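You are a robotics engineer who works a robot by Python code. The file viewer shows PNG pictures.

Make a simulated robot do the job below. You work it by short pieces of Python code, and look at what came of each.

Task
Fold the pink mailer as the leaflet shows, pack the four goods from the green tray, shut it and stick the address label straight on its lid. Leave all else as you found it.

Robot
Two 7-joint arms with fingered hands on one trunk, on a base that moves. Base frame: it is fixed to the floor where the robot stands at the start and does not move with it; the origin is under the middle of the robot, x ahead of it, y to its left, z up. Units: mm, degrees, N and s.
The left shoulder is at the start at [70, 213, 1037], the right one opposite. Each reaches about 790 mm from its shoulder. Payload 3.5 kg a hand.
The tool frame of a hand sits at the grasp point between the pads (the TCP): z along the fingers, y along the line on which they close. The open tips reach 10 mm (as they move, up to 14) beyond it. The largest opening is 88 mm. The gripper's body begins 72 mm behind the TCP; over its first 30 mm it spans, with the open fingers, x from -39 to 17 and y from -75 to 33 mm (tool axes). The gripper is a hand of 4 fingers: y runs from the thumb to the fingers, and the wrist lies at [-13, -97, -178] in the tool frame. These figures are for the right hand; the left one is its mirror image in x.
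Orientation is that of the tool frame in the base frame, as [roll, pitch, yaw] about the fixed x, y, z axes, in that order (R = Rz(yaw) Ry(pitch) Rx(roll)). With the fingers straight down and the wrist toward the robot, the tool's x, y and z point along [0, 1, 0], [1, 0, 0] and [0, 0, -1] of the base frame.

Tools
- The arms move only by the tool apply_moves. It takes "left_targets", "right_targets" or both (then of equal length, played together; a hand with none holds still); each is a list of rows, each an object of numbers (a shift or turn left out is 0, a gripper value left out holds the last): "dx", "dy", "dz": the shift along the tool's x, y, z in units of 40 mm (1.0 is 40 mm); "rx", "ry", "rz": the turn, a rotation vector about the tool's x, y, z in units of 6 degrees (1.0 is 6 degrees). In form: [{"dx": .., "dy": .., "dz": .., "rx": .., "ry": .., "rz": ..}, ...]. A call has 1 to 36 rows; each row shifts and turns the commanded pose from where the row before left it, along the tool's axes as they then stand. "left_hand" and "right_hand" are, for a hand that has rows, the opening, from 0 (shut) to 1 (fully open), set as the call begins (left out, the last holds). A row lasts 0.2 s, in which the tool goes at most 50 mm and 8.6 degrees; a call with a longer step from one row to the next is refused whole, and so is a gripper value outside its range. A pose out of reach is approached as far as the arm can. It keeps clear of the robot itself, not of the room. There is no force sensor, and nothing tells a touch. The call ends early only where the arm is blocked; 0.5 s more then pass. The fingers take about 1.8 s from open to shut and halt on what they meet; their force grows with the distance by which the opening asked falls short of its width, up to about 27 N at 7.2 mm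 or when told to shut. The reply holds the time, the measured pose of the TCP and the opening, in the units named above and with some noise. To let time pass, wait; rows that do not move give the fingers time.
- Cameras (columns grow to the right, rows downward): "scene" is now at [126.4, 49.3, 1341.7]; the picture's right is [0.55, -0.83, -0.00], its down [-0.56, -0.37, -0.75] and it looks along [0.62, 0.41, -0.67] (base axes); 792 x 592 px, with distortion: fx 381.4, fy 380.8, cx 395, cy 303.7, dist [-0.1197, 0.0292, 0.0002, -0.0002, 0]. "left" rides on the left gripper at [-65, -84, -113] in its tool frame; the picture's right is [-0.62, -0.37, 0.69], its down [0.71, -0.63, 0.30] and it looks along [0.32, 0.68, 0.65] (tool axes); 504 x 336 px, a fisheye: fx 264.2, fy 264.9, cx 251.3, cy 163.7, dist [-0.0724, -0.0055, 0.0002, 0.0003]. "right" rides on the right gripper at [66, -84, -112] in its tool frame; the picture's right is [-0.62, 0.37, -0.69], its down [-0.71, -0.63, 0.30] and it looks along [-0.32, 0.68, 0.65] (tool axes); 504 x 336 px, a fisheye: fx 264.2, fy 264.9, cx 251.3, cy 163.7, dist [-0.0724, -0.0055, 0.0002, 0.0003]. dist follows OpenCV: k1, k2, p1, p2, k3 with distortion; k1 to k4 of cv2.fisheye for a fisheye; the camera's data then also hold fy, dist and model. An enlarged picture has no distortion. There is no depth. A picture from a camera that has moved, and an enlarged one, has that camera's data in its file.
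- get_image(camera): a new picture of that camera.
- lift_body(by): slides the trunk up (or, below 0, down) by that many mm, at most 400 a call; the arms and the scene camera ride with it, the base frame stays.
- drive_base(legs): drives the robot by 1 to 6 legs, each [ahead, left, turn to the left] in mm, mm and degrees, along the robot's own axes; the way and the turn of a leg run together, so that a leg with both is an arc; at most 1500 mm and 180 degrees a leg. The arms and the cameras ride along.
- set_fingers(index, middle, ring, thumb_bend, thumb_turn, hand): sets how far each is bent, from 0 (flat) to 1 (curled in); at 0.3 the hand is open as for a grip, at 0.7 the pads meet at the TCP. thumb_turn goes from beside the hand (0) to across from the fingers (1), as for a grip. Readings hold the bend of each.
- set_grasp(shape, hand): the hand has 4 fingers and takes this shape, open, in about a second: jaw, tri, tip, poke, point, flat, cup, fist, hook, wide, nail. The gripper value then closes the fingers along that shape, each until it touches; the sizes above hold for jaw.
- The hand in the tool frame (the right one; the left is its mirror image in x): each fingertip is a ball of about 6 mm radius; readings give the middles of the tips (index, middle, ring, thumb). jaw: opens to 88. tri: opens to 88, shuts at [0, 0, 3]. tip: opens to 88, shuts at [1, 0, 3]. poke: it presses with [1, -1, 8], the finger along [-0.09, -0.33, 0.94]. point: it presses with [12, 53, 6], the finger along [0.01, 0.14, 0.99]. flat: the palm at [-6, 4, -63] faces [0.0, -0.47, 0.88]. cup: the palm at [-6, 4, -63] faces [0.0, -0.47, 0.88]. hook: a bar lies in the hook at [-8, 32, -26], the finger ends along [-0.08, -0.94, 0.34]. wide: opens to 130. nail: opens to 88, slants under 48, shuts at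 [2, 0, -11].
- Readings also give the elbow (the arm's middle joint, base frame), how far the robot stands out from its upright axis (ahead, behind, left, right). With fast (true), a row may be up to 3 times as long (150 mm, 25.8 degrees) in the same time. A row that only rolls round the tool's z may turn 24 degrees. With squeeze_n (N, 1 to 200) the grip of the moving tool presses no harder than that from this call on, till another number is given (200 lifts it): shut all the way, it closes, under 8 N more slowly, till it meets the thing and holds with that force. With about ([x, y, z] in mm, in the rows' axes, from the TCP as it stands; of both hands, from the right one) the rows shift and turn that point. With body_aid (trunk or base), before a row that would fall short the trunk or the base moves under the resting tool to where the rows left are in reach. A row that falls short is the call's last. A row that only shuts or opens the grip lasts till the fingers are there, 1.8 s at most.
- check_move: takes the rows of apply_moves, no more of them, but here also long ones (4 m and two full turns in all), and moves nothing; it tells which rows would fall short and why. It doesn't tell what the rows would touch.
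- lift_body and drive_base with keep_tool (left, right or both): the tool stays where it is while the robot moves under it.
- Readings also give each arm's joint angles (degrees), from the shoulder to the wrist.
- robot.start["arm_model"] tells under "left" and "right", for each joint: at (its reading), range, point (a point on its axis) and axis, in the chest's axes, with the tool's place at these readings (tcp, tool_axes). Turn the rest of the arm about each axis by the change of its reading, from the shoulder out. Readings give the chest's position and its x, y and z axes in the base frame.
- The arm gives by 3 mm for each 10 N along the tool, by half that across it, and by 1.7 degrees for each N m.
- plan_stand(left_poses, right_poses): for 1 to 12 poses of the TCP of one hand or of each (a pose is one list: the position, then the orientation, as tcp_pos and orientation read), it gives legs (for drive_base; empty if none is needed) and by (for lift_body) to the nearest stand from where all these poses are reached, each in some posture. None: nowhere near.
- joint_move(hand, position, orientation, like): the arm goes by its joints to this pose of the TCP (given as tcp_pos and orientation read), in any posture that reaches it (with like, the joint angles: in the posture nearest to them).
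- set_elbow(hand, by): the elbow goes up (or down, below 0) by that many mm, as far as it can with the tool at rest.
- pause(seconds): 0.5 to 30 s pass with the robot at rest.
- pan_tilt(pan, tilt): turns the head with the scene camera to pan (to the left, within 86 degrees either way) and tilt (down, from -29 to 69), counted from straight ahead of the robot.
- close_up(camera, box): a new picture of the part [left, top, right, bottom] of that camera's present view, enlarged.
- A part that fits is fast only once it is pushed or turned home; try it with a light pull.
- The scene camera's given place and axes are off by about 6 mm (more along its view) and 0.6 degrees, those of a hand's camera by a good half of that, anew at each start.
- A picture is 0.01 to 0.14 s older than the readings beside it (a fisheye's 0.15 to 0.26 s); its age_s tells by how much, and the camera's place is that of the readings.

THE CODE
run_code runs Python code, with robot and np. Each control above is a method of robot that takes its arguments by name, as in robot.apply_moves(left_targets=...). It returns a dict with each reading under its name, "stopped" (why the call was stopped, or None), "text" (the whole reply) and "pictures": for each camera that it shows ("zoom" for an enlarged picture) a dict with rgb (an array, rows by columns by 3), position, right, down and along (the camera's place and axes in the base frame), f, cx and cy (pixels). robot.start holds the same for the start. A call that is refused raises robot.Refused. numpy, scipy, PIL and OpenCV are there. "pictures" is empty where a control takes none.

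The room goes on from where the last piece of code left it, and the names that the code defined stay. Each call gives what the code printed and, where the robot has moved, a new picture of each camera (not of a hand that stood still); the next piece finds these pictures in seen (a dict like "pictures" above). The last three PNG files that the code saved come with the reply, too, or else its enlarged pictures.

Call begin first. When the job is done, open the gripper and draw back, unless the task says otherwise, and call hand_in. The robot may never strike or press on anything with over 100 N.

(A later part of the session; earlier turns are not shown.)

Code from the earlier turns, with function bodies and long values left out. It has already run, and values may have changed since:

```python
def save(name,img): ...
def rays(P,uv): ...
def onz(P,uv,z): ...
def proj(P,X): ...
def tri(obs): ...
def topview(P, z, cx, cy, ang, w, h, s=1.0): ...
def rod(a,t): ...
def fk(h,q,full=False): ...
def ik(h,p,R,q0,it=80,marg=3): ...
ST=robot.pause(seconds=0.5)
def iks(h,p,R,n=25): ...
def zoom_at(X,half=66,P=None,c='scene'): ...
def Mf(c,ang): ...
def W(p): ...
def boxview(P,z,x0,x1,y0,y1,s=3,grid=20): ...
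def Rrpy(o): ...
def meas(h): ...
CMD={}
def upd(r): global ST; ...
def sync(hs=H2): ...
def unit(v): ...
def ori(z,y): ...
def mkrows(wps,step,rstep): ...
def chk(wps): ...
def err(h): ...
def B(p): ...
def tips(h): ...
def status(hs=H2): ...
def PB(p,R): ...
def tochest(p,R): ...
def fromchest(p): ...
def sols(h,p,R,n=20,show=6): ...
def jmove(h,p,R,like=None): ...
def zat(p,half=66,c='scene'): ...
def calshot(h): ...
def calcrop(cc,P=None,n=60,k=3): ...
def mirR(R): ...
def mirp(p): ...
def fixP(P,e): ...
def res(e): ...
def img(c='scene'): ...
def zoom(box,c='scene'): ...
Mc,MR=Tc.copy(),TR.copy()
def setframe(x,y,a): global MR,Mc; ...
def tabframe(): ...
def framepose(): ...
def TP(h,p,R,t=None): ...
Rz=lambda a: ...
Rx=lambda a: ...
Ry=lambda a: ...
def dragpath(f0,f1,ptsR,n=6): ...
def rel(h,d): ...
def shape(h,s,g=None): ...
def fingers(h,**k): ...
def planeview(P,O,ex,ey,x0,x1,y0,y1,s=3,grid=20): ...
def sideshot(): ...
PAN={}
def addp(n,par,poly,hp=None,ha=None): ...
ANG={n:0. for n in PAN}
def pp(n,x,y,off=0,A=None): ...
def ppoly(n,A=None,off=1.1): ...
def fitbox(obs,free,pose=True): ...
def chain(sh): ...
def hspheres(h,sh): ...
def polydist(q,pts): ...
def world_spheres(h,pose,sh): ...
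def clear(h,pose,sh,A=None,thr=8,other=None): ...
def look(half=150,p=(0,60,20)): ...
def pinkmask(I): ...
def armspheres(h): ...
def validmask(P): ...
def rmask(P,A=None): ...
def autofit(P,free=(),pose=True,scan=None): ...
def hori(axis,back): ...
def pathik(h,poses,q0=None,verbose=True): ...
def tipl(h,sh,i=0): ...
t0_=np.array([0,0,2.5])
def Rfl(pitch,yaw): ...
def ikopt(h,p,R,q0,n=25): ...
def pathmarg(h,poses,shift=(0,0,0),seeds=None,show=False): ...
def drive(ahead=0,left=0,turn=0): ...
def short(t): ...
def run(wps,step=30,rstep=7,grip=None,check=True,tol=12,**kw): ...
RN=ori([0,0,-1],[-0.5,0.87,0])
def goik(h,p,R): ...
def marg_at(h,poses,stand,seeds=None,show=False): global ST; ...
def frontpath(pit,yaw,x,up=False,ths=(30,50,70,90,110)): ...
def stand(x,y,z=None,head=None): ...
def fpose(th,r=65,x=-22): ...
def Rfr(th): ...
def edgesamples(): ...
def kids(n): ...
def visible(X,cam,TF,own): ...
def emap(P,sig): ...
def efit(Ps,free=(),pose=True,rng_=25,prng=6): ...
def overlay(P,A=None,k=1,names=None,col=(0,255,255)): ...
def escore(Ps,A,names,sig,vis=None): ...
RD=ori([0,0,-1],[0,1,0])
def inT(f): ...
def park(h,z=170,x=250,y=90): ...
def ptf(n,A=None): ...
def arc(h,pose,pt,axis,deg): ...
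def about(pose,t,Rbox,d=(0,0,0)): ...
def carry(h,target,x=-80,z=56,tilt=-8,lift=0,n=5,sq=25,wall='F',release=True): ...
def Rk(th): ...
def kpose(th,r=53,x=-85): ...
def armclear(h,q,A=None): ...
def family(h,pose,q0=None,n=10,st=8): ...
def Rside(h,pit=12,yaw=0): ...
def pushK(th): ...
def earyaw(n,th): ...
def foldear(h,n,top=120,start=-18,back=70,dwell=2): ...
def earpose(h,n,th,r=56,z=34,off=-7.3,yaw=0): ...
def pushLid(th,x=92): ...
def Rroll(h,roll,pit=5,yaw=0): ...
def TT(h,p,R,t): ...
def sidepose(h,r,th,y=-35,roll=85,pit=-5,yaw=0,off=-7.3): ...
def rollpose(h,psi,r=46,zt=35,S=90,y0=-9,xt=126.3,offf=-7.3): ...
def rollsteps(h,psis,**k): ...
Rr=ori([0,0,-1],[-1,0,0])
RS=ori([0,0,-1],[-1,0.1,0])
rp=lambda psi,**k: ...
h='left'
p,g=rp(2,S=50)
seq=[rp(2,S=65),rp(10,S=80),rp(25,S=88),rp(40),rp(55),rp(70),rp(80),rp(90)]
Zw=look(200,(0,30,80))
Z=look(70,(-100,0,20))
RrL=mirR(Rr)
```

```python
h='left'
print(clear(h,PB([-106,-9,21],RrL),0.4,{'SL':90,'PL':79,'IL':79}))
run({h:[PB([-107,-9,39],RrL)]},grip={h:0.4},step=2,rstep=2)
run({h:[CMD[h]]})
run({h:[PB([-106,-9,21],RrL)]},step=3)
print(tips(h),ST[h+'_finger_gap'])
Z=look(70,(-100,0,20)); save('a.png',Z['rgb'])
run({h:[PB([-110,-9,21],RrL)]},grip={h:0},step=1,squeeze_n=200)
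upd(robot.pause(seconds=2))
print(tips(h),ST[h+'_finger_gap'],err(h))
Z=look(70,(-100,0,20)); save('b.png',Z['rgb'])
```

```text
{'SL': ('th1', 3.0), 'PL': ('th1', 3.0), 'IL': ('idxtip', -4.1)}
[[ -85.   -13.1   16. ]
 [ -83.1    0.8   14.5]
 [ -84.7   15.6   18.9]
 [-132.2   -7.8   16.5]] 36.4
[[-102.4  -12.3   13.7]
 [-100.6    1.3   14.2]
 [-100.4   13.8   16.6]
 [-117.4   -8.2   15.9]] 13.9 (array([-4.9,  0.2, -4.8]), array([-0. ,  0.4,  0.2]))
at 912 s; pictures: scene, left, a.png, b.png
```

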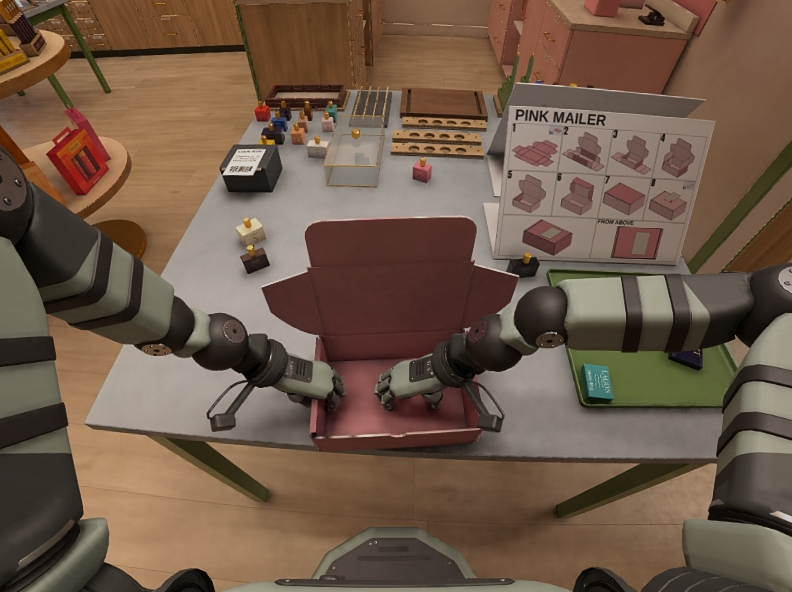

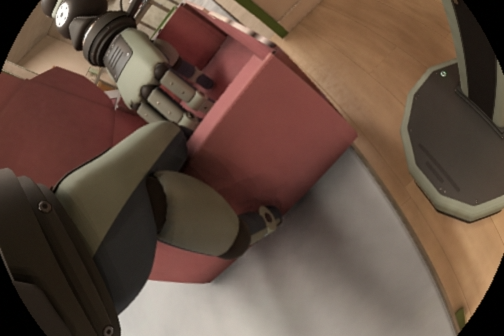

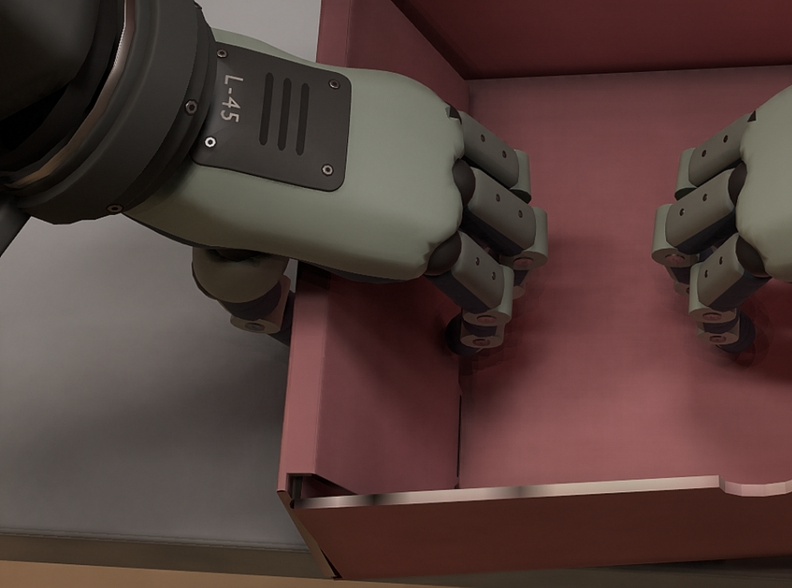

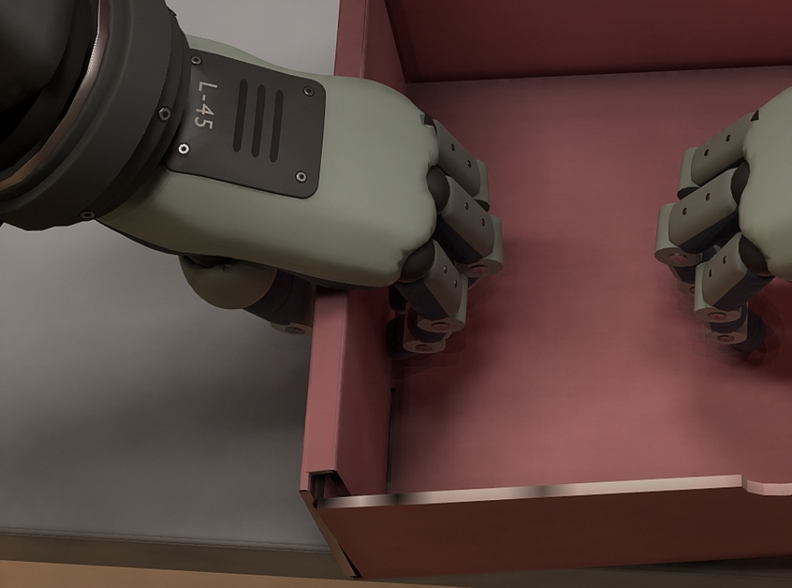

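```python
Zw=look(200,(0,30,80)); ANG.update(SL=90,PL=90,IL=90); efit([Zw],free=[],pose=True,prng=6)
print(tips(h),B(CMD[h][0]),ST[h+'_finger_gap'])
upd(robot.pause(seconds=2))
run({h:[PB([-113.5,-9,22],RrL)]},grip={h:0.18},step=1)
run({h:[CMD[h]]})
run({h:[CMD[h]]},grip={h:0.45})
print(tips(h))
run({h:[rel(h,[0,0,90])]},step=12)
run({h:[rel(h,[-90,0,30])]},step=25)
Zw=look(200,(0,30,80)); efit([Zw],free=[],pose=True,prng=3)
Z=look(85,(-100,0,20)); save('b.png',Z['rgb']); save('a.png',overlay(Z))
```

```text
pose [30.  79.7  6.1] {}
[[-107.7  -12.5   13.7]
 [-105.8    1.1   14.2]
 [-105.7   13.6   16.6]
 [-122.7   -8.4   15.9]] [-115.2   -9.2   21. ] 13.9
[[ -89.4  -13.7   15.6]
 [ -90.3    1.    16.1]
 [ -88.6   15.1   18.6]
 [-141.3   -6.9   17.2]]
pose [29.6 79.7  5.9] {}
at 920 s; pictures: scene, left, b.png, a.png
```

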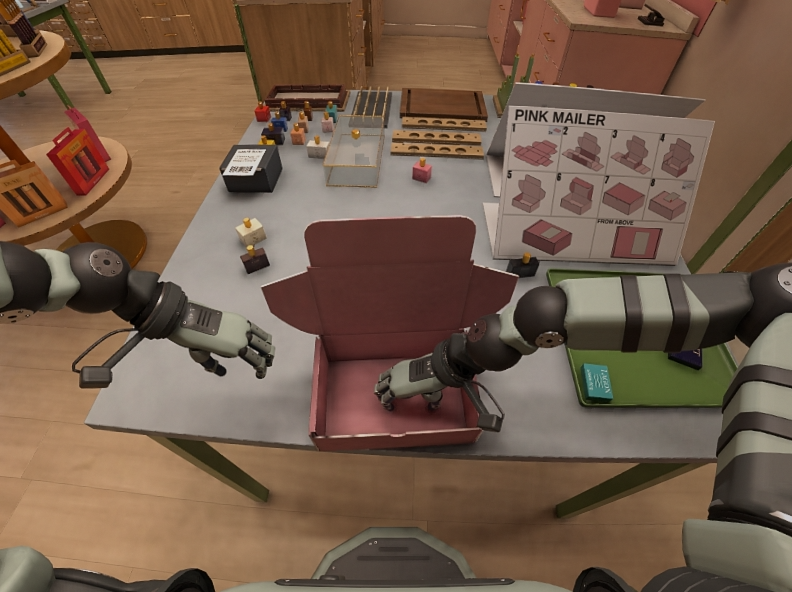

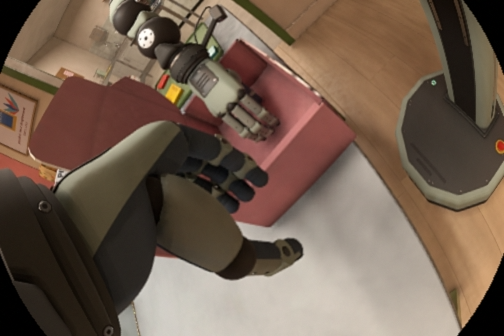

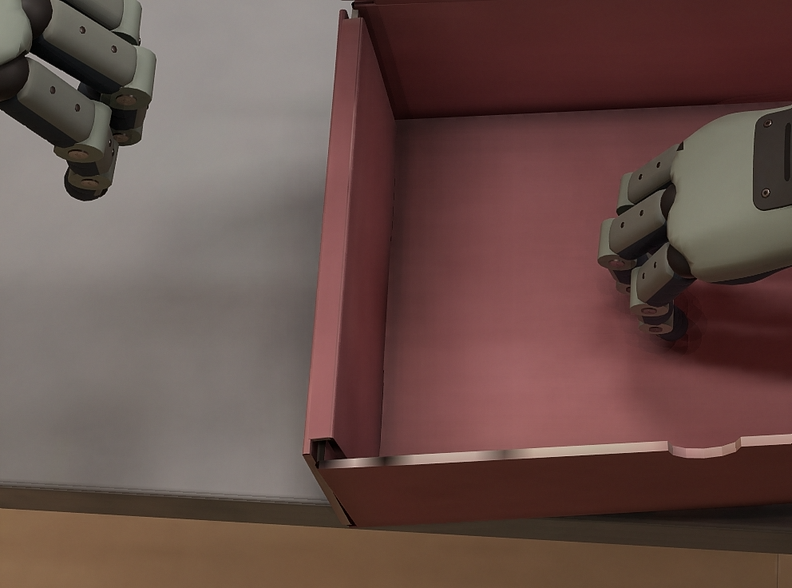

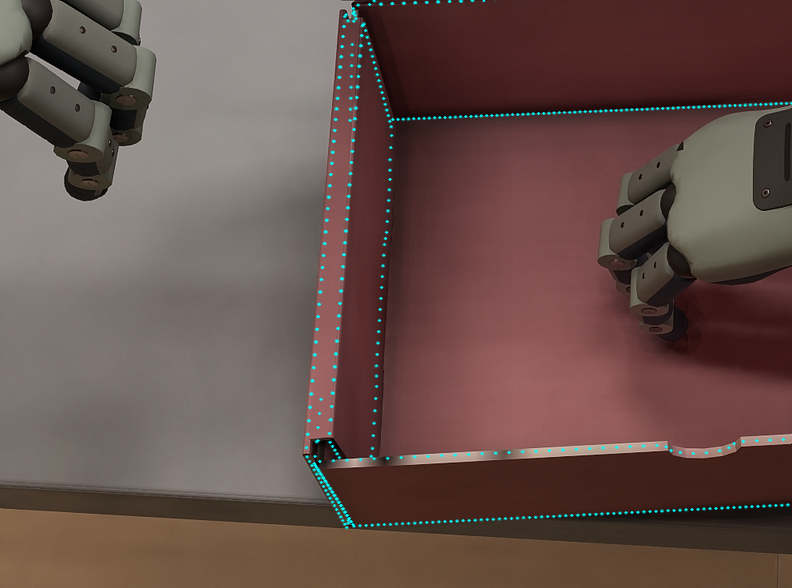

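```python
run({'right':[rel('right',[0,0,14])]},step=5)
run({'right':[rel('right',[0,-10,110])]},step=20)
run({'right':[rel('right',[150,-10,30])]},step=30)
Zw=look(200,(0,30,80)); efit([Zw],free=['Lid','WL','WR'],pose=True,prng=3,rng_=8)
Z1=look(60,(-108,0,2));Z2=look(60,(108,0,2))
save('a.png',np.clip(Z1['rgb']*1.6,0,255)); save('b.png',np.clip(Z2['rgb']*1.6,0,255)); save('c.png',overlay(Zw))
```

```text
pose [29.7 80.7  6.3] {'Lid': 0.0, 'WL': 3.5, 'WR': 1.5}
at 925 s; pictures: scene, right, a.png, b.png, c.png
```

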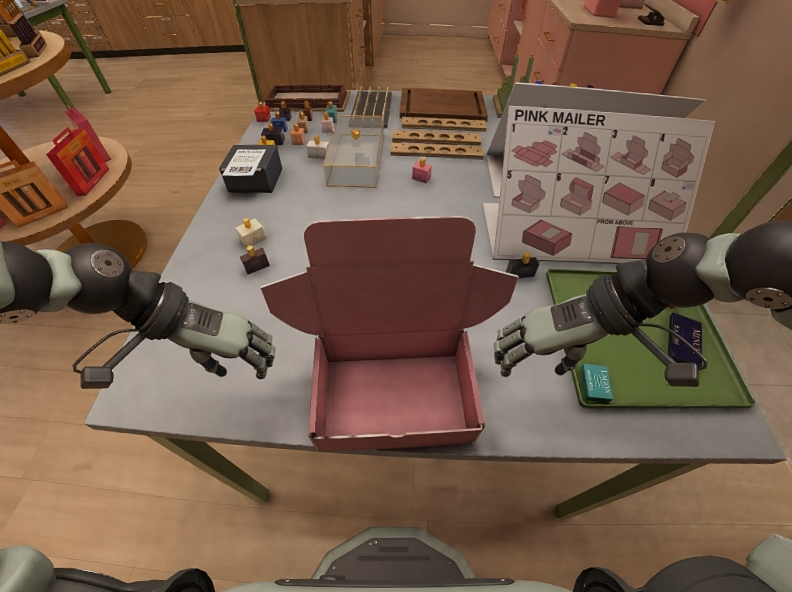

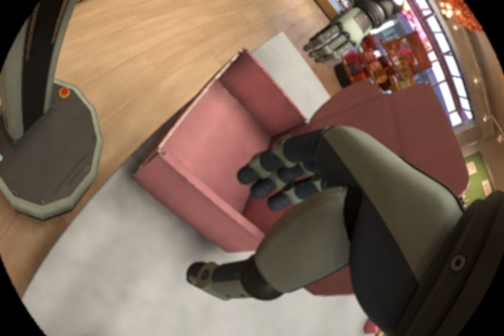

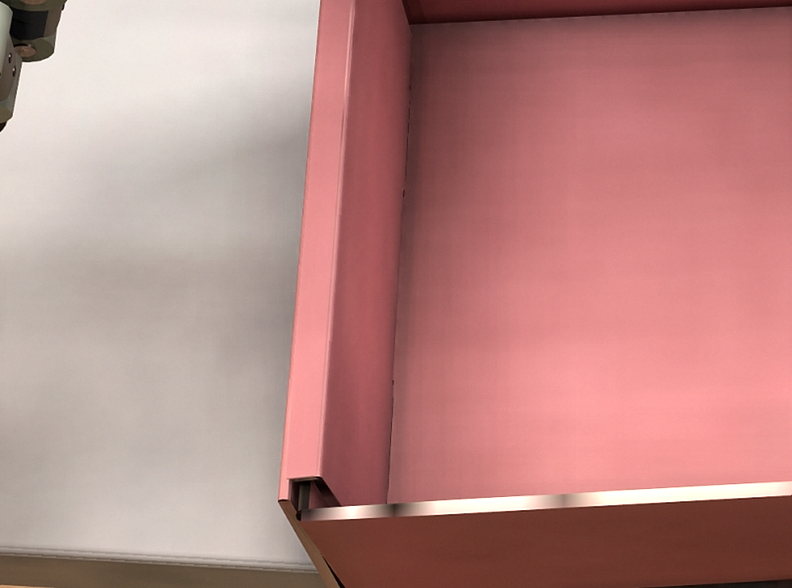

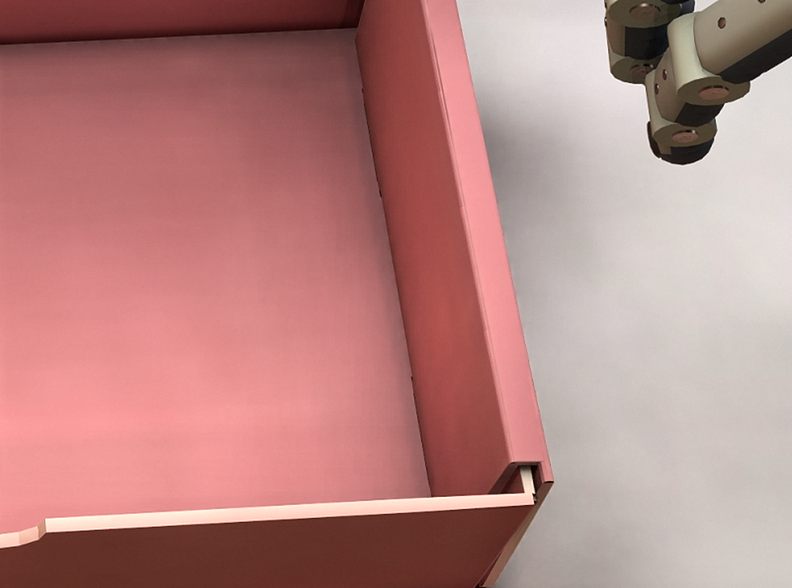

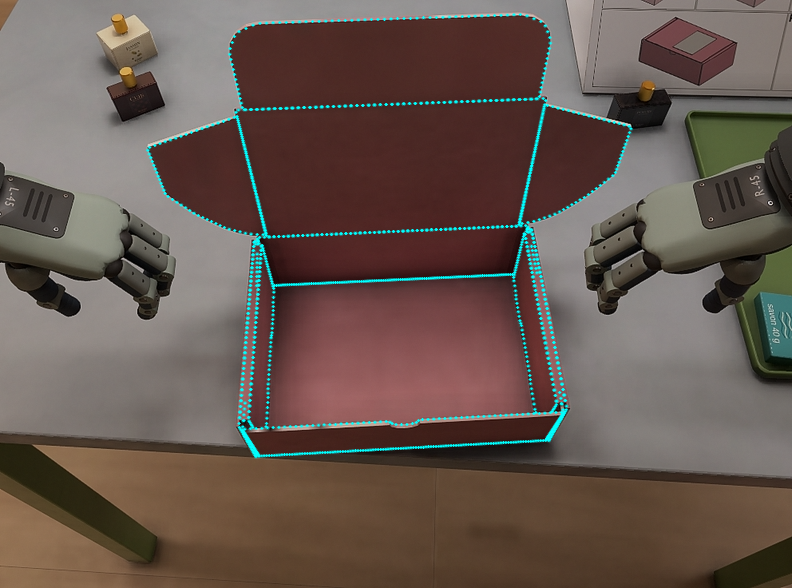

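```python
np.set_printoptions(precision=1,suppress=True)
for n in ('Lid','T','WR','K','F','base'): print(n,{k:(np.round(v,1).tolist() if k=='poly' else v) for k,v in PAN[n].items()})
print('RD',RD,'RN',RN,'Rr',Rr,'RS',RS)
```

```text
Lid {'par': 'K', 'poly': [[-107.5, 153.0], [107.5, 153.0], [107.5, 302.0], [-107.5, 302.0]], 'hp': array([  0. , 153. ,   1.2]), 'ha': array([1., 0., 0.])}
T {'par': 'Lid', 'poly': [[-102.5, 302.0], [102.5, 302.0], [102.5, 353.0], [96.0, 367.0], [82.0, 374.0], [-82.0, 374.0], [-96.0, 367.0], [-102.5, 353.0]], 'hp': array([  0. , 302. ,   1.2]), 'ha': array([1., 0., 0.])}
WR {'par': 'Lid', 'poly': [[107.5, 156.0], [122.0, 160.0], [138.0, 170.0], [158.0, 192.0], [175.0, 219.0], [175.0, 272.0], [107.5, 296.0]], 'hp': array([107.5,   0. ,   1.2]), 'ha': array([ 0., -1.,  0.])}
K {'par': 'base', 'poly': [[-115.5, 76.5], [115.5, 76.5], [115.5, 153.0], [-115.5, 153.0]], 'hp': array([ 0. , 76.5,  1.2]), 'ha': array([1., 0., 0.])}
F {'par': 'base', 'poly': [[-115.5, -76.5], [-115.5, -153.0], [-11.0, -153.0], [-8.0, -145.0], [0.0, -142.0], [8.0, -145.0], [11.0, -153.0], [115.5, -153.0], [115.5, -76.5]], 'hp': array([  0. , -76.5,   1.2]), 'ha': array([-1.,  0.,  0.])}
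base {'par': None, 'poly': [[-117.5, -76.5], [117.5, -76.5], [117.5, 76.5], [-117.5, 76.5]], 'hp': None, 'ha': None}
RD [[-1.  0.  0.]
 [ 0.  1.  0.]
 [ 0.  0. -1.]] RN [[-0.9 -0.5  0. ]
 [-0.5  0.9  0. ]
 [-0.   0.  -1. ]] Rr [[-0. -1.  0.]
 [-1.  0.  0.]
 [-0.  0. -1.]] RS [[-0.1 -1.   0. ]
 [-1.   0.1  0. ]
 [-0.   0.  -1. ]]
at 925 s; pictures: none, as the robot has not moved
```

```python
def slide2(target,z=56,sq=20,n=6,release=True):
    f0=np.array(framepose()); G=lambda dz=0:{'right':PB([114.8,-9,z+dz],Rr),'left':PB([-114.8,-9,z+dz],RrL)}
    up=G(60); dn=G(); wp={'left':[],'right':[]}
    for k in range(1,n+1):
        setframe(*(f0+(np.array(target)-f0)*k/n)); g=G(0.5)
        for h in wp: wp[h].append(g[h])
    setframe(*f0)
    t=chk({h:[up[h],dn[h]]+wp[h] for h in wp})
    if 'fall short' in t: raise RuntimeError(short(t))
    for h in wp: print(clear(h,up[h],0.45),clear(h,dn[h],0.45))
    run({h:[up[h]] for h in wp},grip={'left':0.45,'right':0.45})
    run({h:[dn[h]] for h in wp},step=15)
    run({h:[dn[h]] for h in wp},grip={'left':0,'right':0},squeeze_n=sq)
    print(ST['left_finger_gap'],ST['right_finger_gap'])
    run(wp,step=5,rstep=1.5); setframe(*target)
    if release:
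        run({h:[CMD[h]] for h in wp},grip={'left':0.45,'right':0.45})
        run({h:[rel(h,[0,0,65])] for h in wp},step=20)
        run({h:[rel(h,[70*(1 if h=='right' else -1),-30,10])] for h in wp},step=25)
slide2((42,115,1.5))
Zw=look(200,(0,30,80)); efit([Zw],free=['Lid'],pose=True,prng=4,rng_=6); save('a.png',overlay(Zw))
print(ST['trunk travel left (down, up)'])
```

```text
{} {}
{} {}
2.7 6.1
pose [ 40.7 115.7   2.3] {'Lid': 0.0}
[-715.0, 125.0]
at 938 s; pictures: scene, right, left, a.png
```

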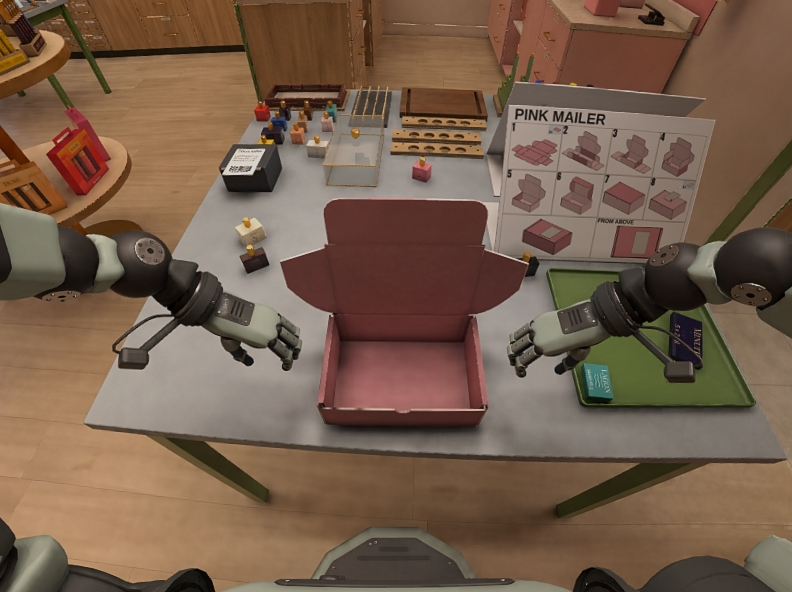

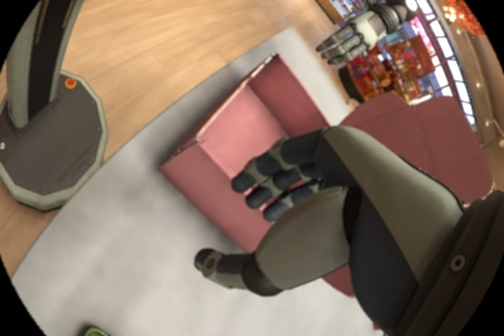

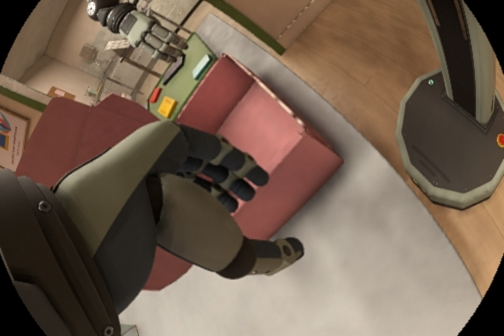

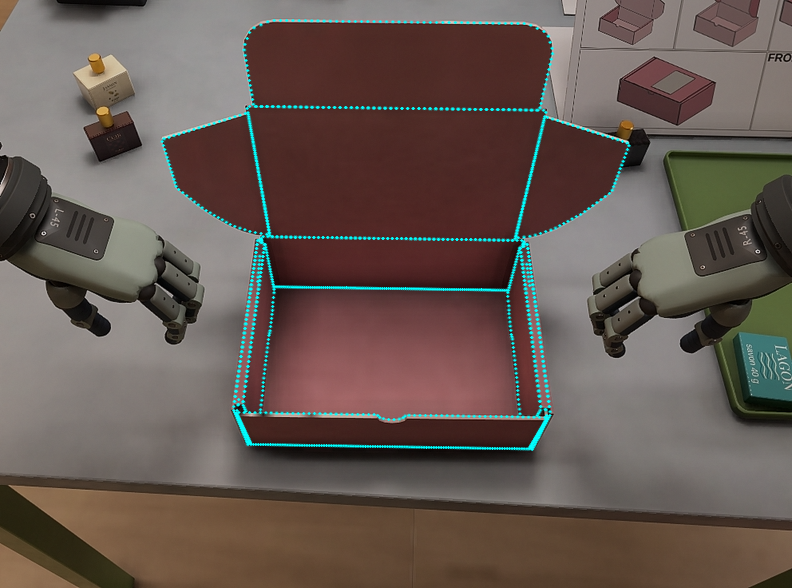

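```python
def tuckpose(h,beta,th,a=30,x=78,r=56,back=0):
    A={'Lid':beta,'T':th}; R,t=ptf('T',A); a=np.radians(a)
    Rt=R@ori([np.cos(a),-np.sin(a),0],[0,0,-1]); p=pp('T',-x,302+r,0,A)-(3+back)*Rt[:,2]
    if h=='right': p=mirp(p); Rt=mirR(Rt)
    return PB(p,Rt)
seqT=[(0,0),(9,3),(12,12),(12,30),(10,45),(8,60),(6,75),(5,90),(4,100)]
hold=TP('right',[25,-12,3],RS,t0_)
for st in [(49,-294,290,3),(49,-260,290,3),(49,-294,340,3),(49,-294,240,3)]:
    print(st,[marg_at('left',[tuckpose('left',b,t,a) for b,t in seqT],st) for a in (0,15,30,45)],marg_at('right',[hold],st))
for b,t in seqT:
    print(b,t,B(tuckpose('left',b,t)[0]),clear('left',tuckpose('left',b,t),'shut',{'Lid':b,'T':t},other=('right',hold,1.0)),clear('right',hold,1.0,{'Lid':b,'T':t}))
print(short(chk({'left':[tuckpose('left',0,0,back=70)]+[tuckpose('left',b,t) for b,t in seqT]})))
```

```text
(49, -294, 290, 3) [16, 10, -4, -25] 28
(49, -260, 290, 3) [8, -2, -12, -16] 20
(49, -294, 340, 3) [19, 12, 4, -22] 32
(49, -294, 240, 3) [14, 8, -4, -18] 25
0 0 [-80.6  93.8 283.7] {'T': ('idxtip', -1.1)} {'base': ('midtip', -5.8), 'table': ('midtip', -3.5)}
9 3 [-80.6  58.4 282.7] {'T': ('ringtip', -1.1)} {'base': ('midtip', -5.8), 'table': ('midtip', -3.5)}
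12 12 [-80.6  39.  278.8] {'T': ('midtip', -1.1)} {'base': ('midtip', -5.8), 'table': ('midtip', -3.5)}
12 30 [-80.6  23.4 269.9] {'T': ('midtip', -1.1)} {'base': ('midtip', -5.8), 'table': ('midtip', -3.5)}
10 45 [-80.6  19.3 261.4] {'T': ('midtip', -1.1)} {'base': ('midtip', -5.8), 'table': ('midtip', -3.5)}
8 60 [-80.6  17.6 250.9] {'T': ('midtip', -1.1)} {'base': ('midtip', -5.8), 'table': ('midtip', -3.5)}
6 75 [-80.6  18.5 238.9] {'T': ('ringtip', -1.1)} {'base': ('midtip', -5.8), 'table': ('midtip', -3.5)}
5 90 [-80.6  19.8 225. ] {'T': ('ringtip', -1.1)} {'base': ('midtip', -5.8), 'table': ('midtip', -3.5)}
4 100 [-80.6  23.3 216.1] {'T': ('ringtip', -1.1)} {'base': ('midtip', -5.8), 'table': ('midtip', -3.5)}
every row is in reach
at 938 s; pictures: scene
```

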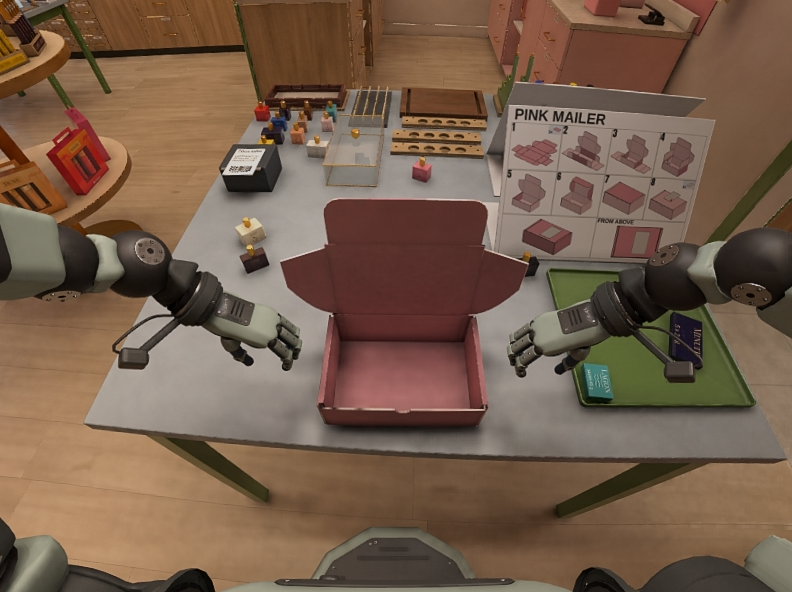

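```python
def hold_on(h,x,y=-12,g=1.0,z=3):
    R=RS if h=='right' else mirR(RS)
    up=TP(h,[x,y,125],R,t0_); lo=TP(h,[x,y,18],R,t0_); dn=TP(h,[x,y,z],R,t0_)
    print('hold clear',clear(h,up,g),clear(h,lo,g))
    run({h:[up]},grip={h:g}); run({h:[lo]},step=22); run({h:[dn]},step=4); print('hold',tips(h)[[1,3]],err(h)[0])
hold_on('right',25)
tp=lambda b,t,**k: tuckpose('left',b,t,a=8,x=80,r=57,**k)
pre=tp(0,0,back=70); mid=(pre[0]+MR@np.array([-50,-70,-20]),pre[1])
rows,poses=mkrows({'left':[mid,pre,tp(0,0)]},25,15)
for p in poses['left']:
    c=clear('left',p,0.5,thr=12)
    if c: print(B(p[0]),c)
run({'left':[mid]},step=25)
shape('left','tri',0.5)
run({'left':[pre,tp(0,0)]},step=18)
print(tips('left'),err('left'))
Z=look(90,(-80,90,270)); save('a.png',overlay(Z))
```

```text
hold clear {} {}
hold [[-23.7   2.5   8. ]
 [ 75.9 -17.5   8.5]] [-0.6  0.1  4.4]
[[ -77.8  121.9  283.8]
 [ -80.   120.9  271.4]
 [-130.6   86.4  265.5]
 [ -78.    64.5  281.2]] (array([ 1. ,  0. , -3.9]), array([ 0.2,  0.3, -0. ]))
at 953 s; pictures: scene, right, left, a.png
```

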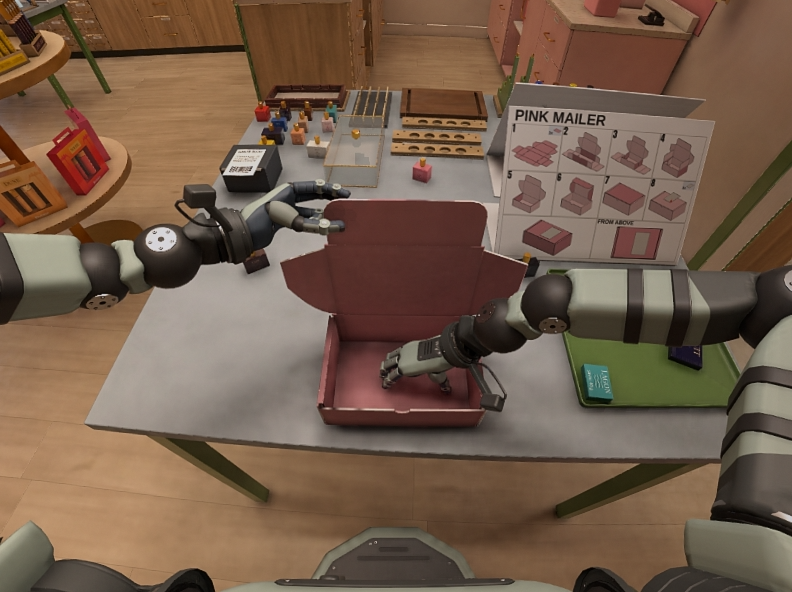

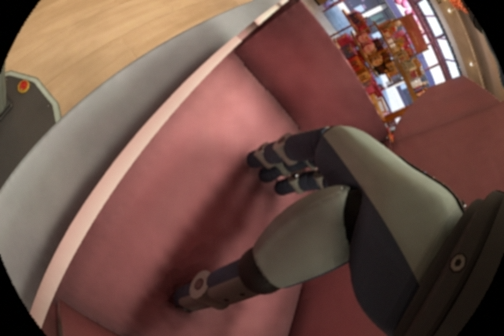

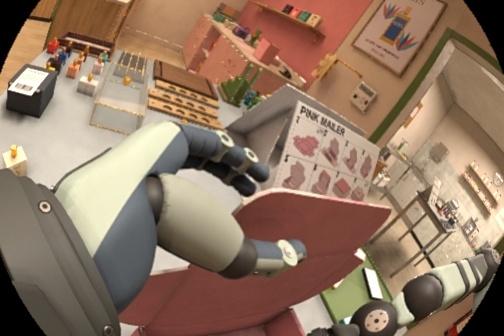

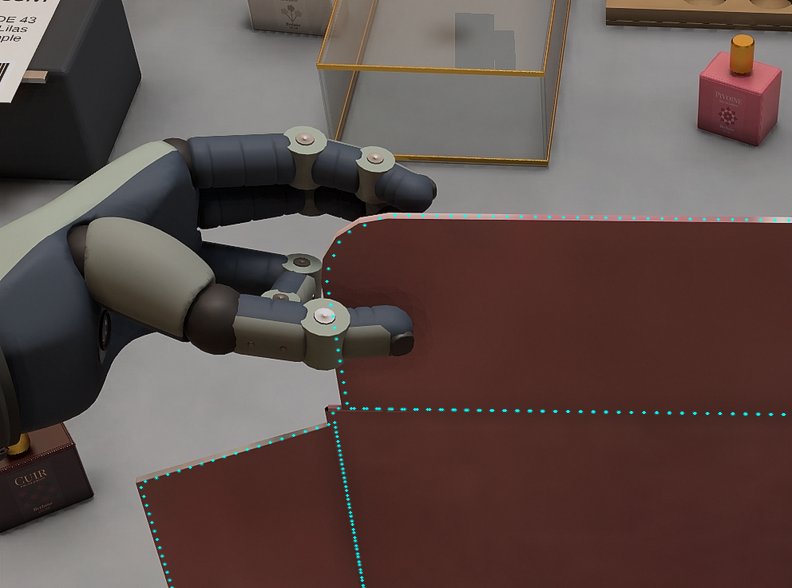

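```python
def tp(b,t,**k):
    p=tuckpose('left',b,t,a=8,x=84,r=55,**k); return (p[0]+np.array([0,0,3.]),p[1])
run({'left':[tp(0,0)]},step=4)
run({'left':[tp(0,0)]},grip={'left':0},squeeze_n=200)
print(tips('left'),ST['left_finger_gap'])
for b,t in [(9,3),(12,12),(12,30),(10,45)]:
    run({'left':[tp(b,t)]},step=5,rstep=2.5); print(b,t,tips('left')[[0,3]].ravel(),ST['left_finger_gap'],err('left'),err('right')[0])
ANG.update(Lid=10,T=45)
Zw=look(220,(0,30,130)); efit([Zw],free=['Lid','T'],pose=True,prng=3,rng_=20); save('a.png',overlay(Zw))
```

```text
[[ -81.8   95.7  289.9]
 [ -83.6   95.8  274.4]
 [-135.9   86.   269.5]
 [ -83.2   84.5  282.6]] 0.0
9 3 [-81.7  59.3 289.8 -84.9  51.2 281.6] 0.0 (array([-0. , -0.5, -0.9]), array([-0.1,  0.4,  0.2])) [-3.2  1.   5.2]
12 12 [-82.   40.3 286.6 -85.2  33.2 276.3] 0.0 (array([-0.3, -0.2, -1.4]), array([-0.1, -0. ,  0.2])) [-2.   0.6  4.8]
12 30 [-81.8  22.  280.9 -84.7  17.5 271.1] 0.0 (array([-0.3, -1.7,  2. ]), array([-0.1, -0. ,  0. ])) [-2.1  0.8  4.8]
10 45 [-82.5  15.4 275.6 -85.3  13.  263.5] 0.0 (array([-0.9, -3.1,  3.8]), array([ 0.2, -0.3,  0. ])) [-1.7  0.3  4.8]
pose [ 38.2 117.7   3.1] {'Lid': 9.5, 'T': 44.5}
at 963 s; pictures: scene, left, a.png
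```

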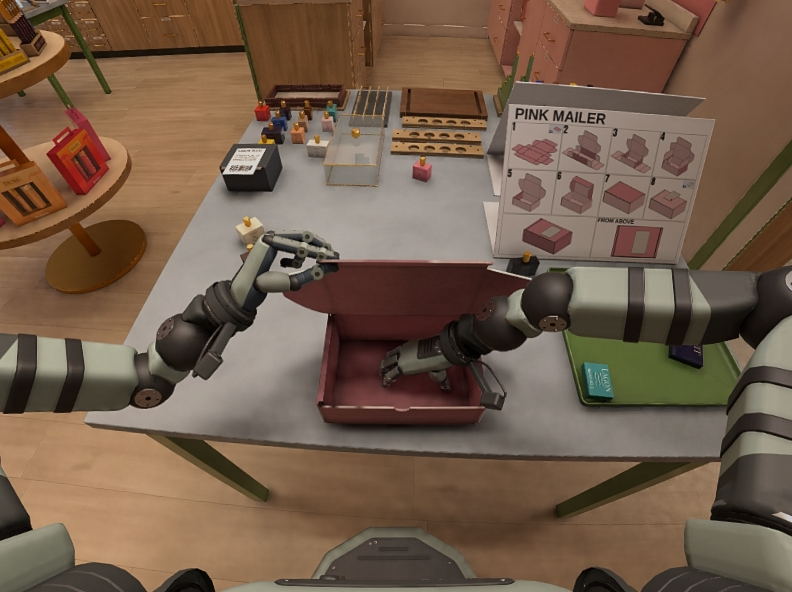

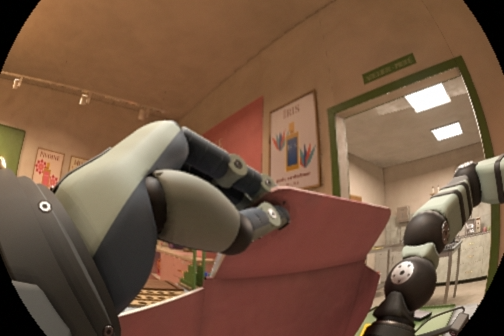

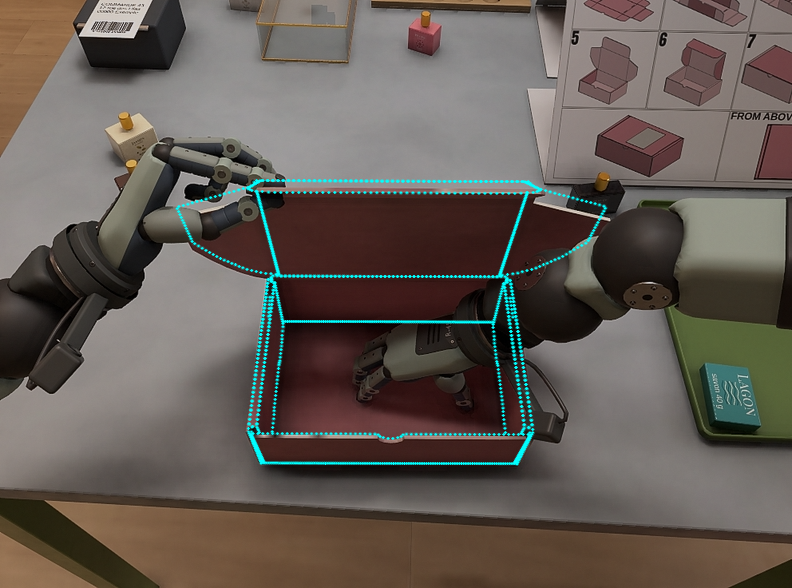

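```python
for b,t in [(8,60),(6,75)]:
    run({'left':[tp(b,t)]},step=5,rstep=2.5); print(b,t,tips('left')[[0,3]].ravel(),ST['left_finger_gap'],err('left'),err('right')[0])
ANG.update(Lid=8,T=72)
Zw=look(220,(0,30,130)); efit([Zw],free=['Lid','T'],pose=True,prng=3,rng_=20); save('a.png',overlay(Zw)); 
Z=look(80,(-80,40,230)); save('b.png',Z['rgb'])
```

```text
8 60 [-79.2  12.5 259.6 -83.   16.6 248.4] 0.0 (array([ 2.2, -0.7,  0.9]), array([ 0.1, -0.1, -0. ])) [-2.3  0.1  4.5]
6 75 [-80.9  11.1 243.1 -83.3  19.5 233.6] 0.0 (array([ 1.2, -2.4, -1.5]), array([0.1, 0. , 0.1])) [-2.5  0.1  4.4]
pose [ 37.6 118.2   3.1] {'Lid': 7.0, 'T': 73.0}
at 970 s; pictures: scene, right, left, a.png, b.png
```

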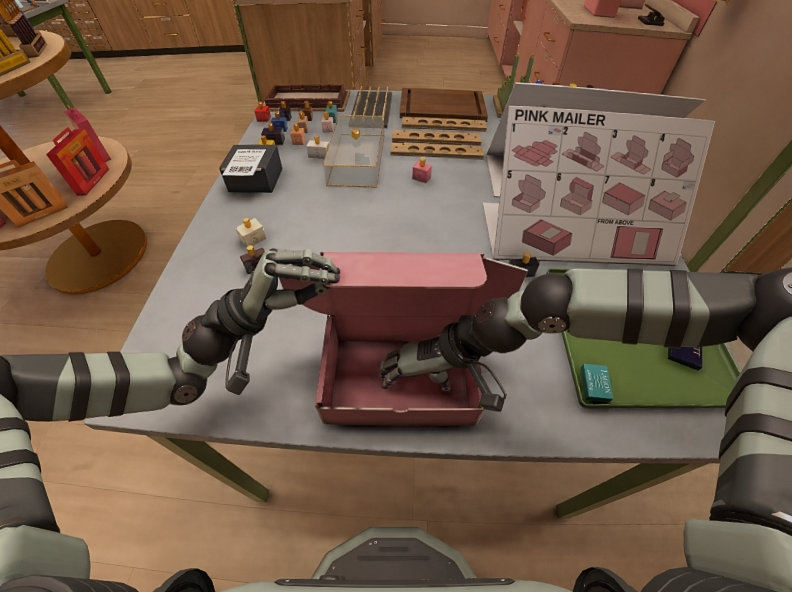

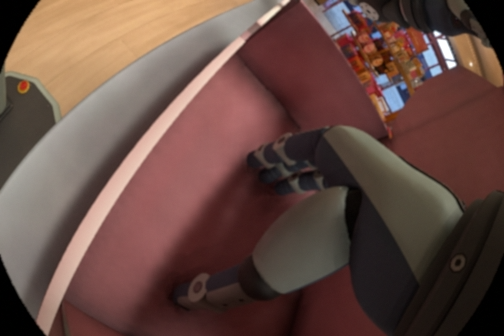

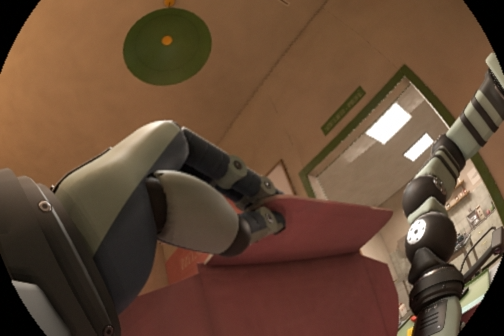

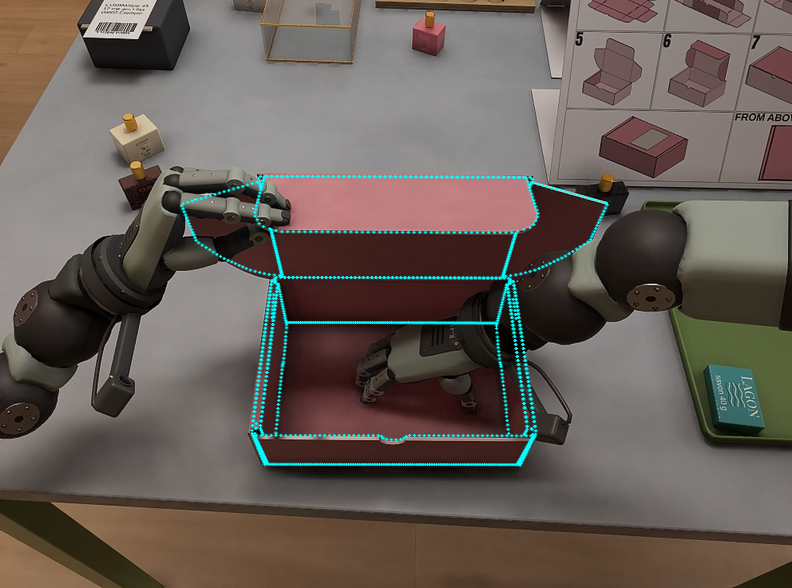

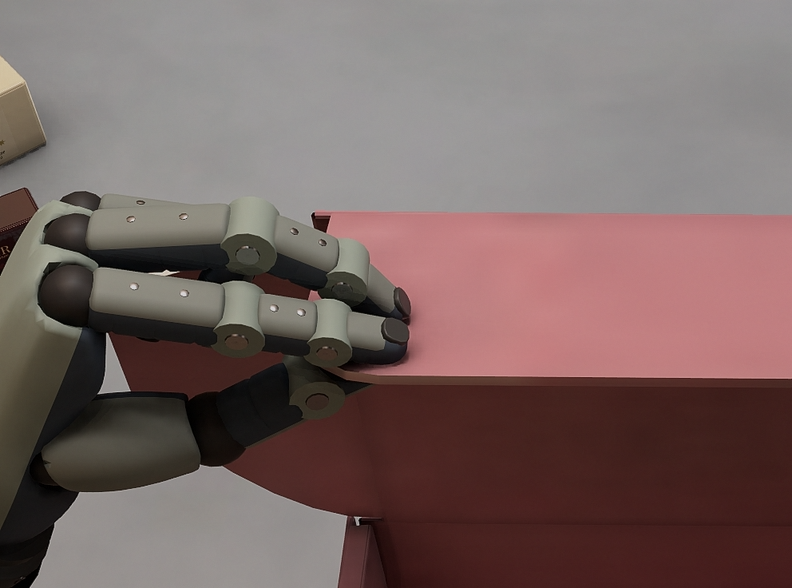

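```python
for b,t in [(5,90),(4,101)]:
    run({'left':[tp(b,t)]},step=5,rstep=2.5); print(b,t,tips('left')[[0,3]].ravel(),err('left'),err('right')[0])
ANG.update(Lid=4,T=100)
Zw=look(220,(0,30,130)); efit([Zw],free=['Lid','T'],pose=True,prng=2,rng_=10); save('a.png',overlay(Zw)); 
upd(robot.pause(seconds=2))
run({'left':[tp(3,90),tp(2,80),tp(1,74)]},step=2.5,rstep=1.5)
run({'left':[CMD['left']]},grip={'left':0.15})
run({'left':[CMD['left']]},grip={'left':0.5})
ANG.update(Lid=0,T=70)
Zw=look(220,(0,30,130)); efit([Zw],free=['Lid','T'],pose=True,prng=2,rng_=16); save('b.png',overlay(Zw)); 
```

```text
5 90 [-80.3  14.6 229.9 -83.   21.7 221.4] (array([ 1.7, -0.2, -0.7]), array([ 0. ,  0. , -0.1])) [-2.1  0.1  4.1]
4 101 [-81.8  17.1 218.  -84.3  25.1 211.2] (array([ 0.4, -1.5, -1.4]), array([ 0.3, -0. , -0. ])) [-2.4 -0.1  4.4]
pose [ 36.6 117.8   2.9] {'Lid': 4.5, 'T': 97.5}
pose [ 35.6 118.8   3.5] {'Lid': 4.5, 'T': 69.5}
at 990 s; pictures: scene, left, a.png, b.png
```

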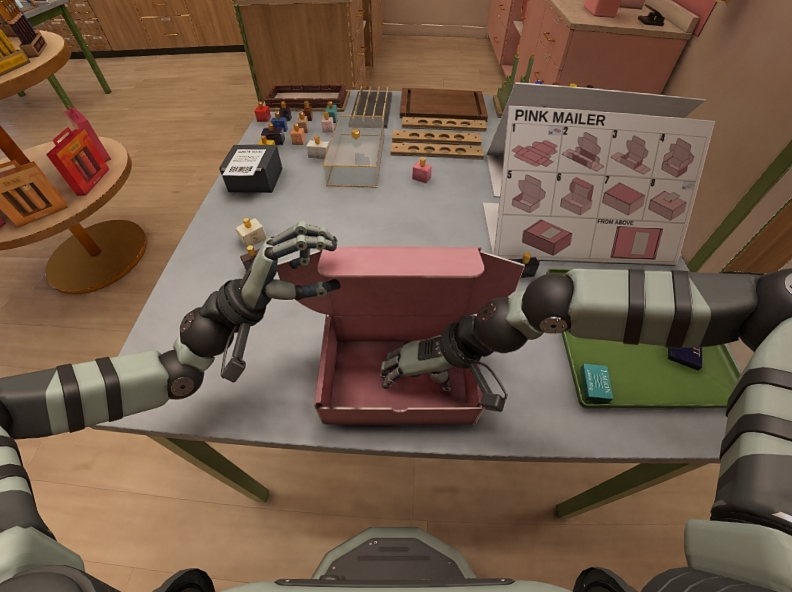

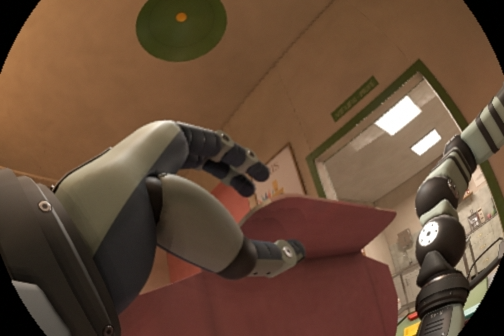

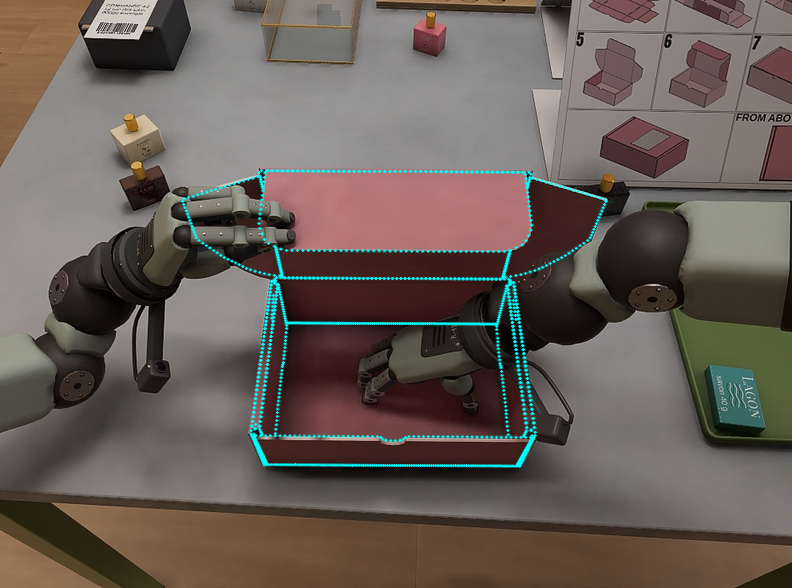

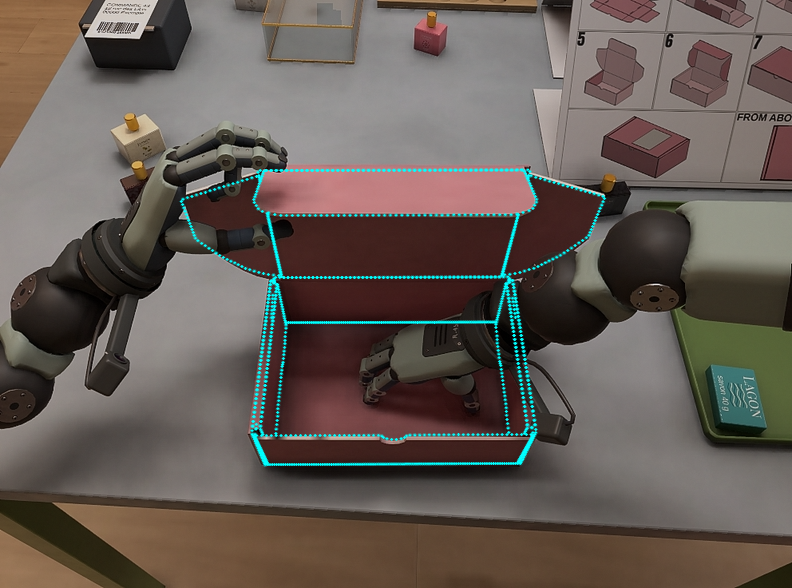

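```python
def wingpose(h,beta,phi,d=52,s=88,off=7.3,pit=8,yaw=0):
    p=pp('WL',-107.5-d,153+s,-off,{'Lid':beta,'WL':phi}); R=Rz(yaw)@Ry(pit)@ori([1,0,0],[0,1,0])
    if h=='right': p=mirp(p); R=mirR(R)
    t=np.array([9. if h=='left' else -9.,50,3])
    q=TP(h,p,R,t); return (q[0]+np.array([0,0,2.]),q[1])
seqW=[(8,5),(14,20),(13,35),(10,50),(7,65),(5,80),(3,96)]
h='left'
back=(CMD[h][0]-CMD[h][1][:,2]*95,CMD[h][1])
w0=wingpose(h,2,0,off=18); w00=(w0[0]+MR@np.array([-60,0,10]),w0[1])
rows,poses=mkrows({h:[back,w00,w0]},20,12)
for p in poses[h]:
    c=clear(h,p,0.5 if p is None else 1.0,thr=8)
    if c: print(B(p[0]),c)
for b,f in seqW: print(b,f,B(wingpose(h,b,f)[0]),clear(h,wingpose(h,b,f),1.0,{'Lid':b,'WL':f},other=('right',CMD['right'],1.0)))
print(short(chk({h:[back,w00,w0]+[wingpose(h,b,f) for b,f in seqW]})), marg_at(h,[w00,w0]+[wingpose(h,b,f) for b,f in seqW],(49,-294,290,3)))
```

```text
8 5 [-161.7   27.   176.8] {'WL': ('idx2', -3.9)}
14 20 [-160.6    4.4  173.4] {'WL': ('ringtip', -0.1)}
13 35 [-156.    -6.9  171.7] {'WL': ('midtip', 0.5)}
10 50 [-148.2  -13.7  172.3] {'WL': ('idxtip', 0.0)}
7 65 [-137.8  -18.2  174. ] {'WL': ('idxtip', -0.6)}
5 80 [-125.4  -21.1  175.5] {'WL': ('idxtip', -0.7)}
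3 96 [-111.   -20.5  177.3] {'WL': ('idxtip', -0.5)}
every row is in reach 4
at 992 s; pictures: scene
```

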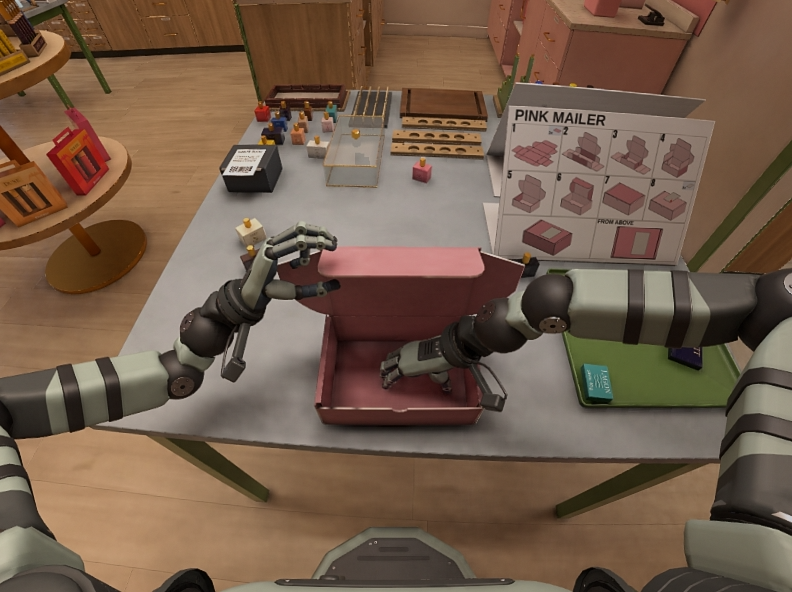

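```python
h='left'
print([marg_at(h,[wingpose(h,b,f,yaw=y) for b,f in seqW],(49,-294,290,3)) for y in (0,-10,-20)])
wp_=lambda b,f,**k: wingpose(h,b,f,yaw=-12,**k)
w0=wp_(2,0,off=18); w00=(w0[0]+MR@np.array([-60,0,10]),w0[1])
run({h:[back]},step=20)
shape(h,'jaw',1.0)
run({h:[w00,w0]},step=20)
for b,f in seqW[:4]:
    run({h:[wp_(b,f)]},step=4); print(b,f,tips(h)[1],err(h)[0],err('right')[0])
ANG.update(Lid=10,WL=50)
Zw=look(220,(0,30,130)); efit([Zw],free=['Lid','WL'],pose=True,prng=3,rng_=16); save('a.png',overlay(Zw)); 
```

```text
[4, 12, 21]
8 5 [-159.6   77.7  166.9] [ 0.2  1.1 -1.2] [-1.4 -0.8  5.6]
14 20 [-159.6   56.7  162.2] [-0.5  1.5 -1.9] [-1.3 -0.6  5.5]
13 35 [-157.6   43.8  162.1] [-2.8  1.1 -0.5] [-2.4  0.4  5.2]
10 50 [-149.3   36.4  160.8] [-2.2  0.6 -2.4] [-2.7 -0.   5.3]
pose [ 34.5 118.5   3.4] {'Lid': 18.0, 'WL': 38.5}
at 1010 s; pictures: scene, left, a.png
```

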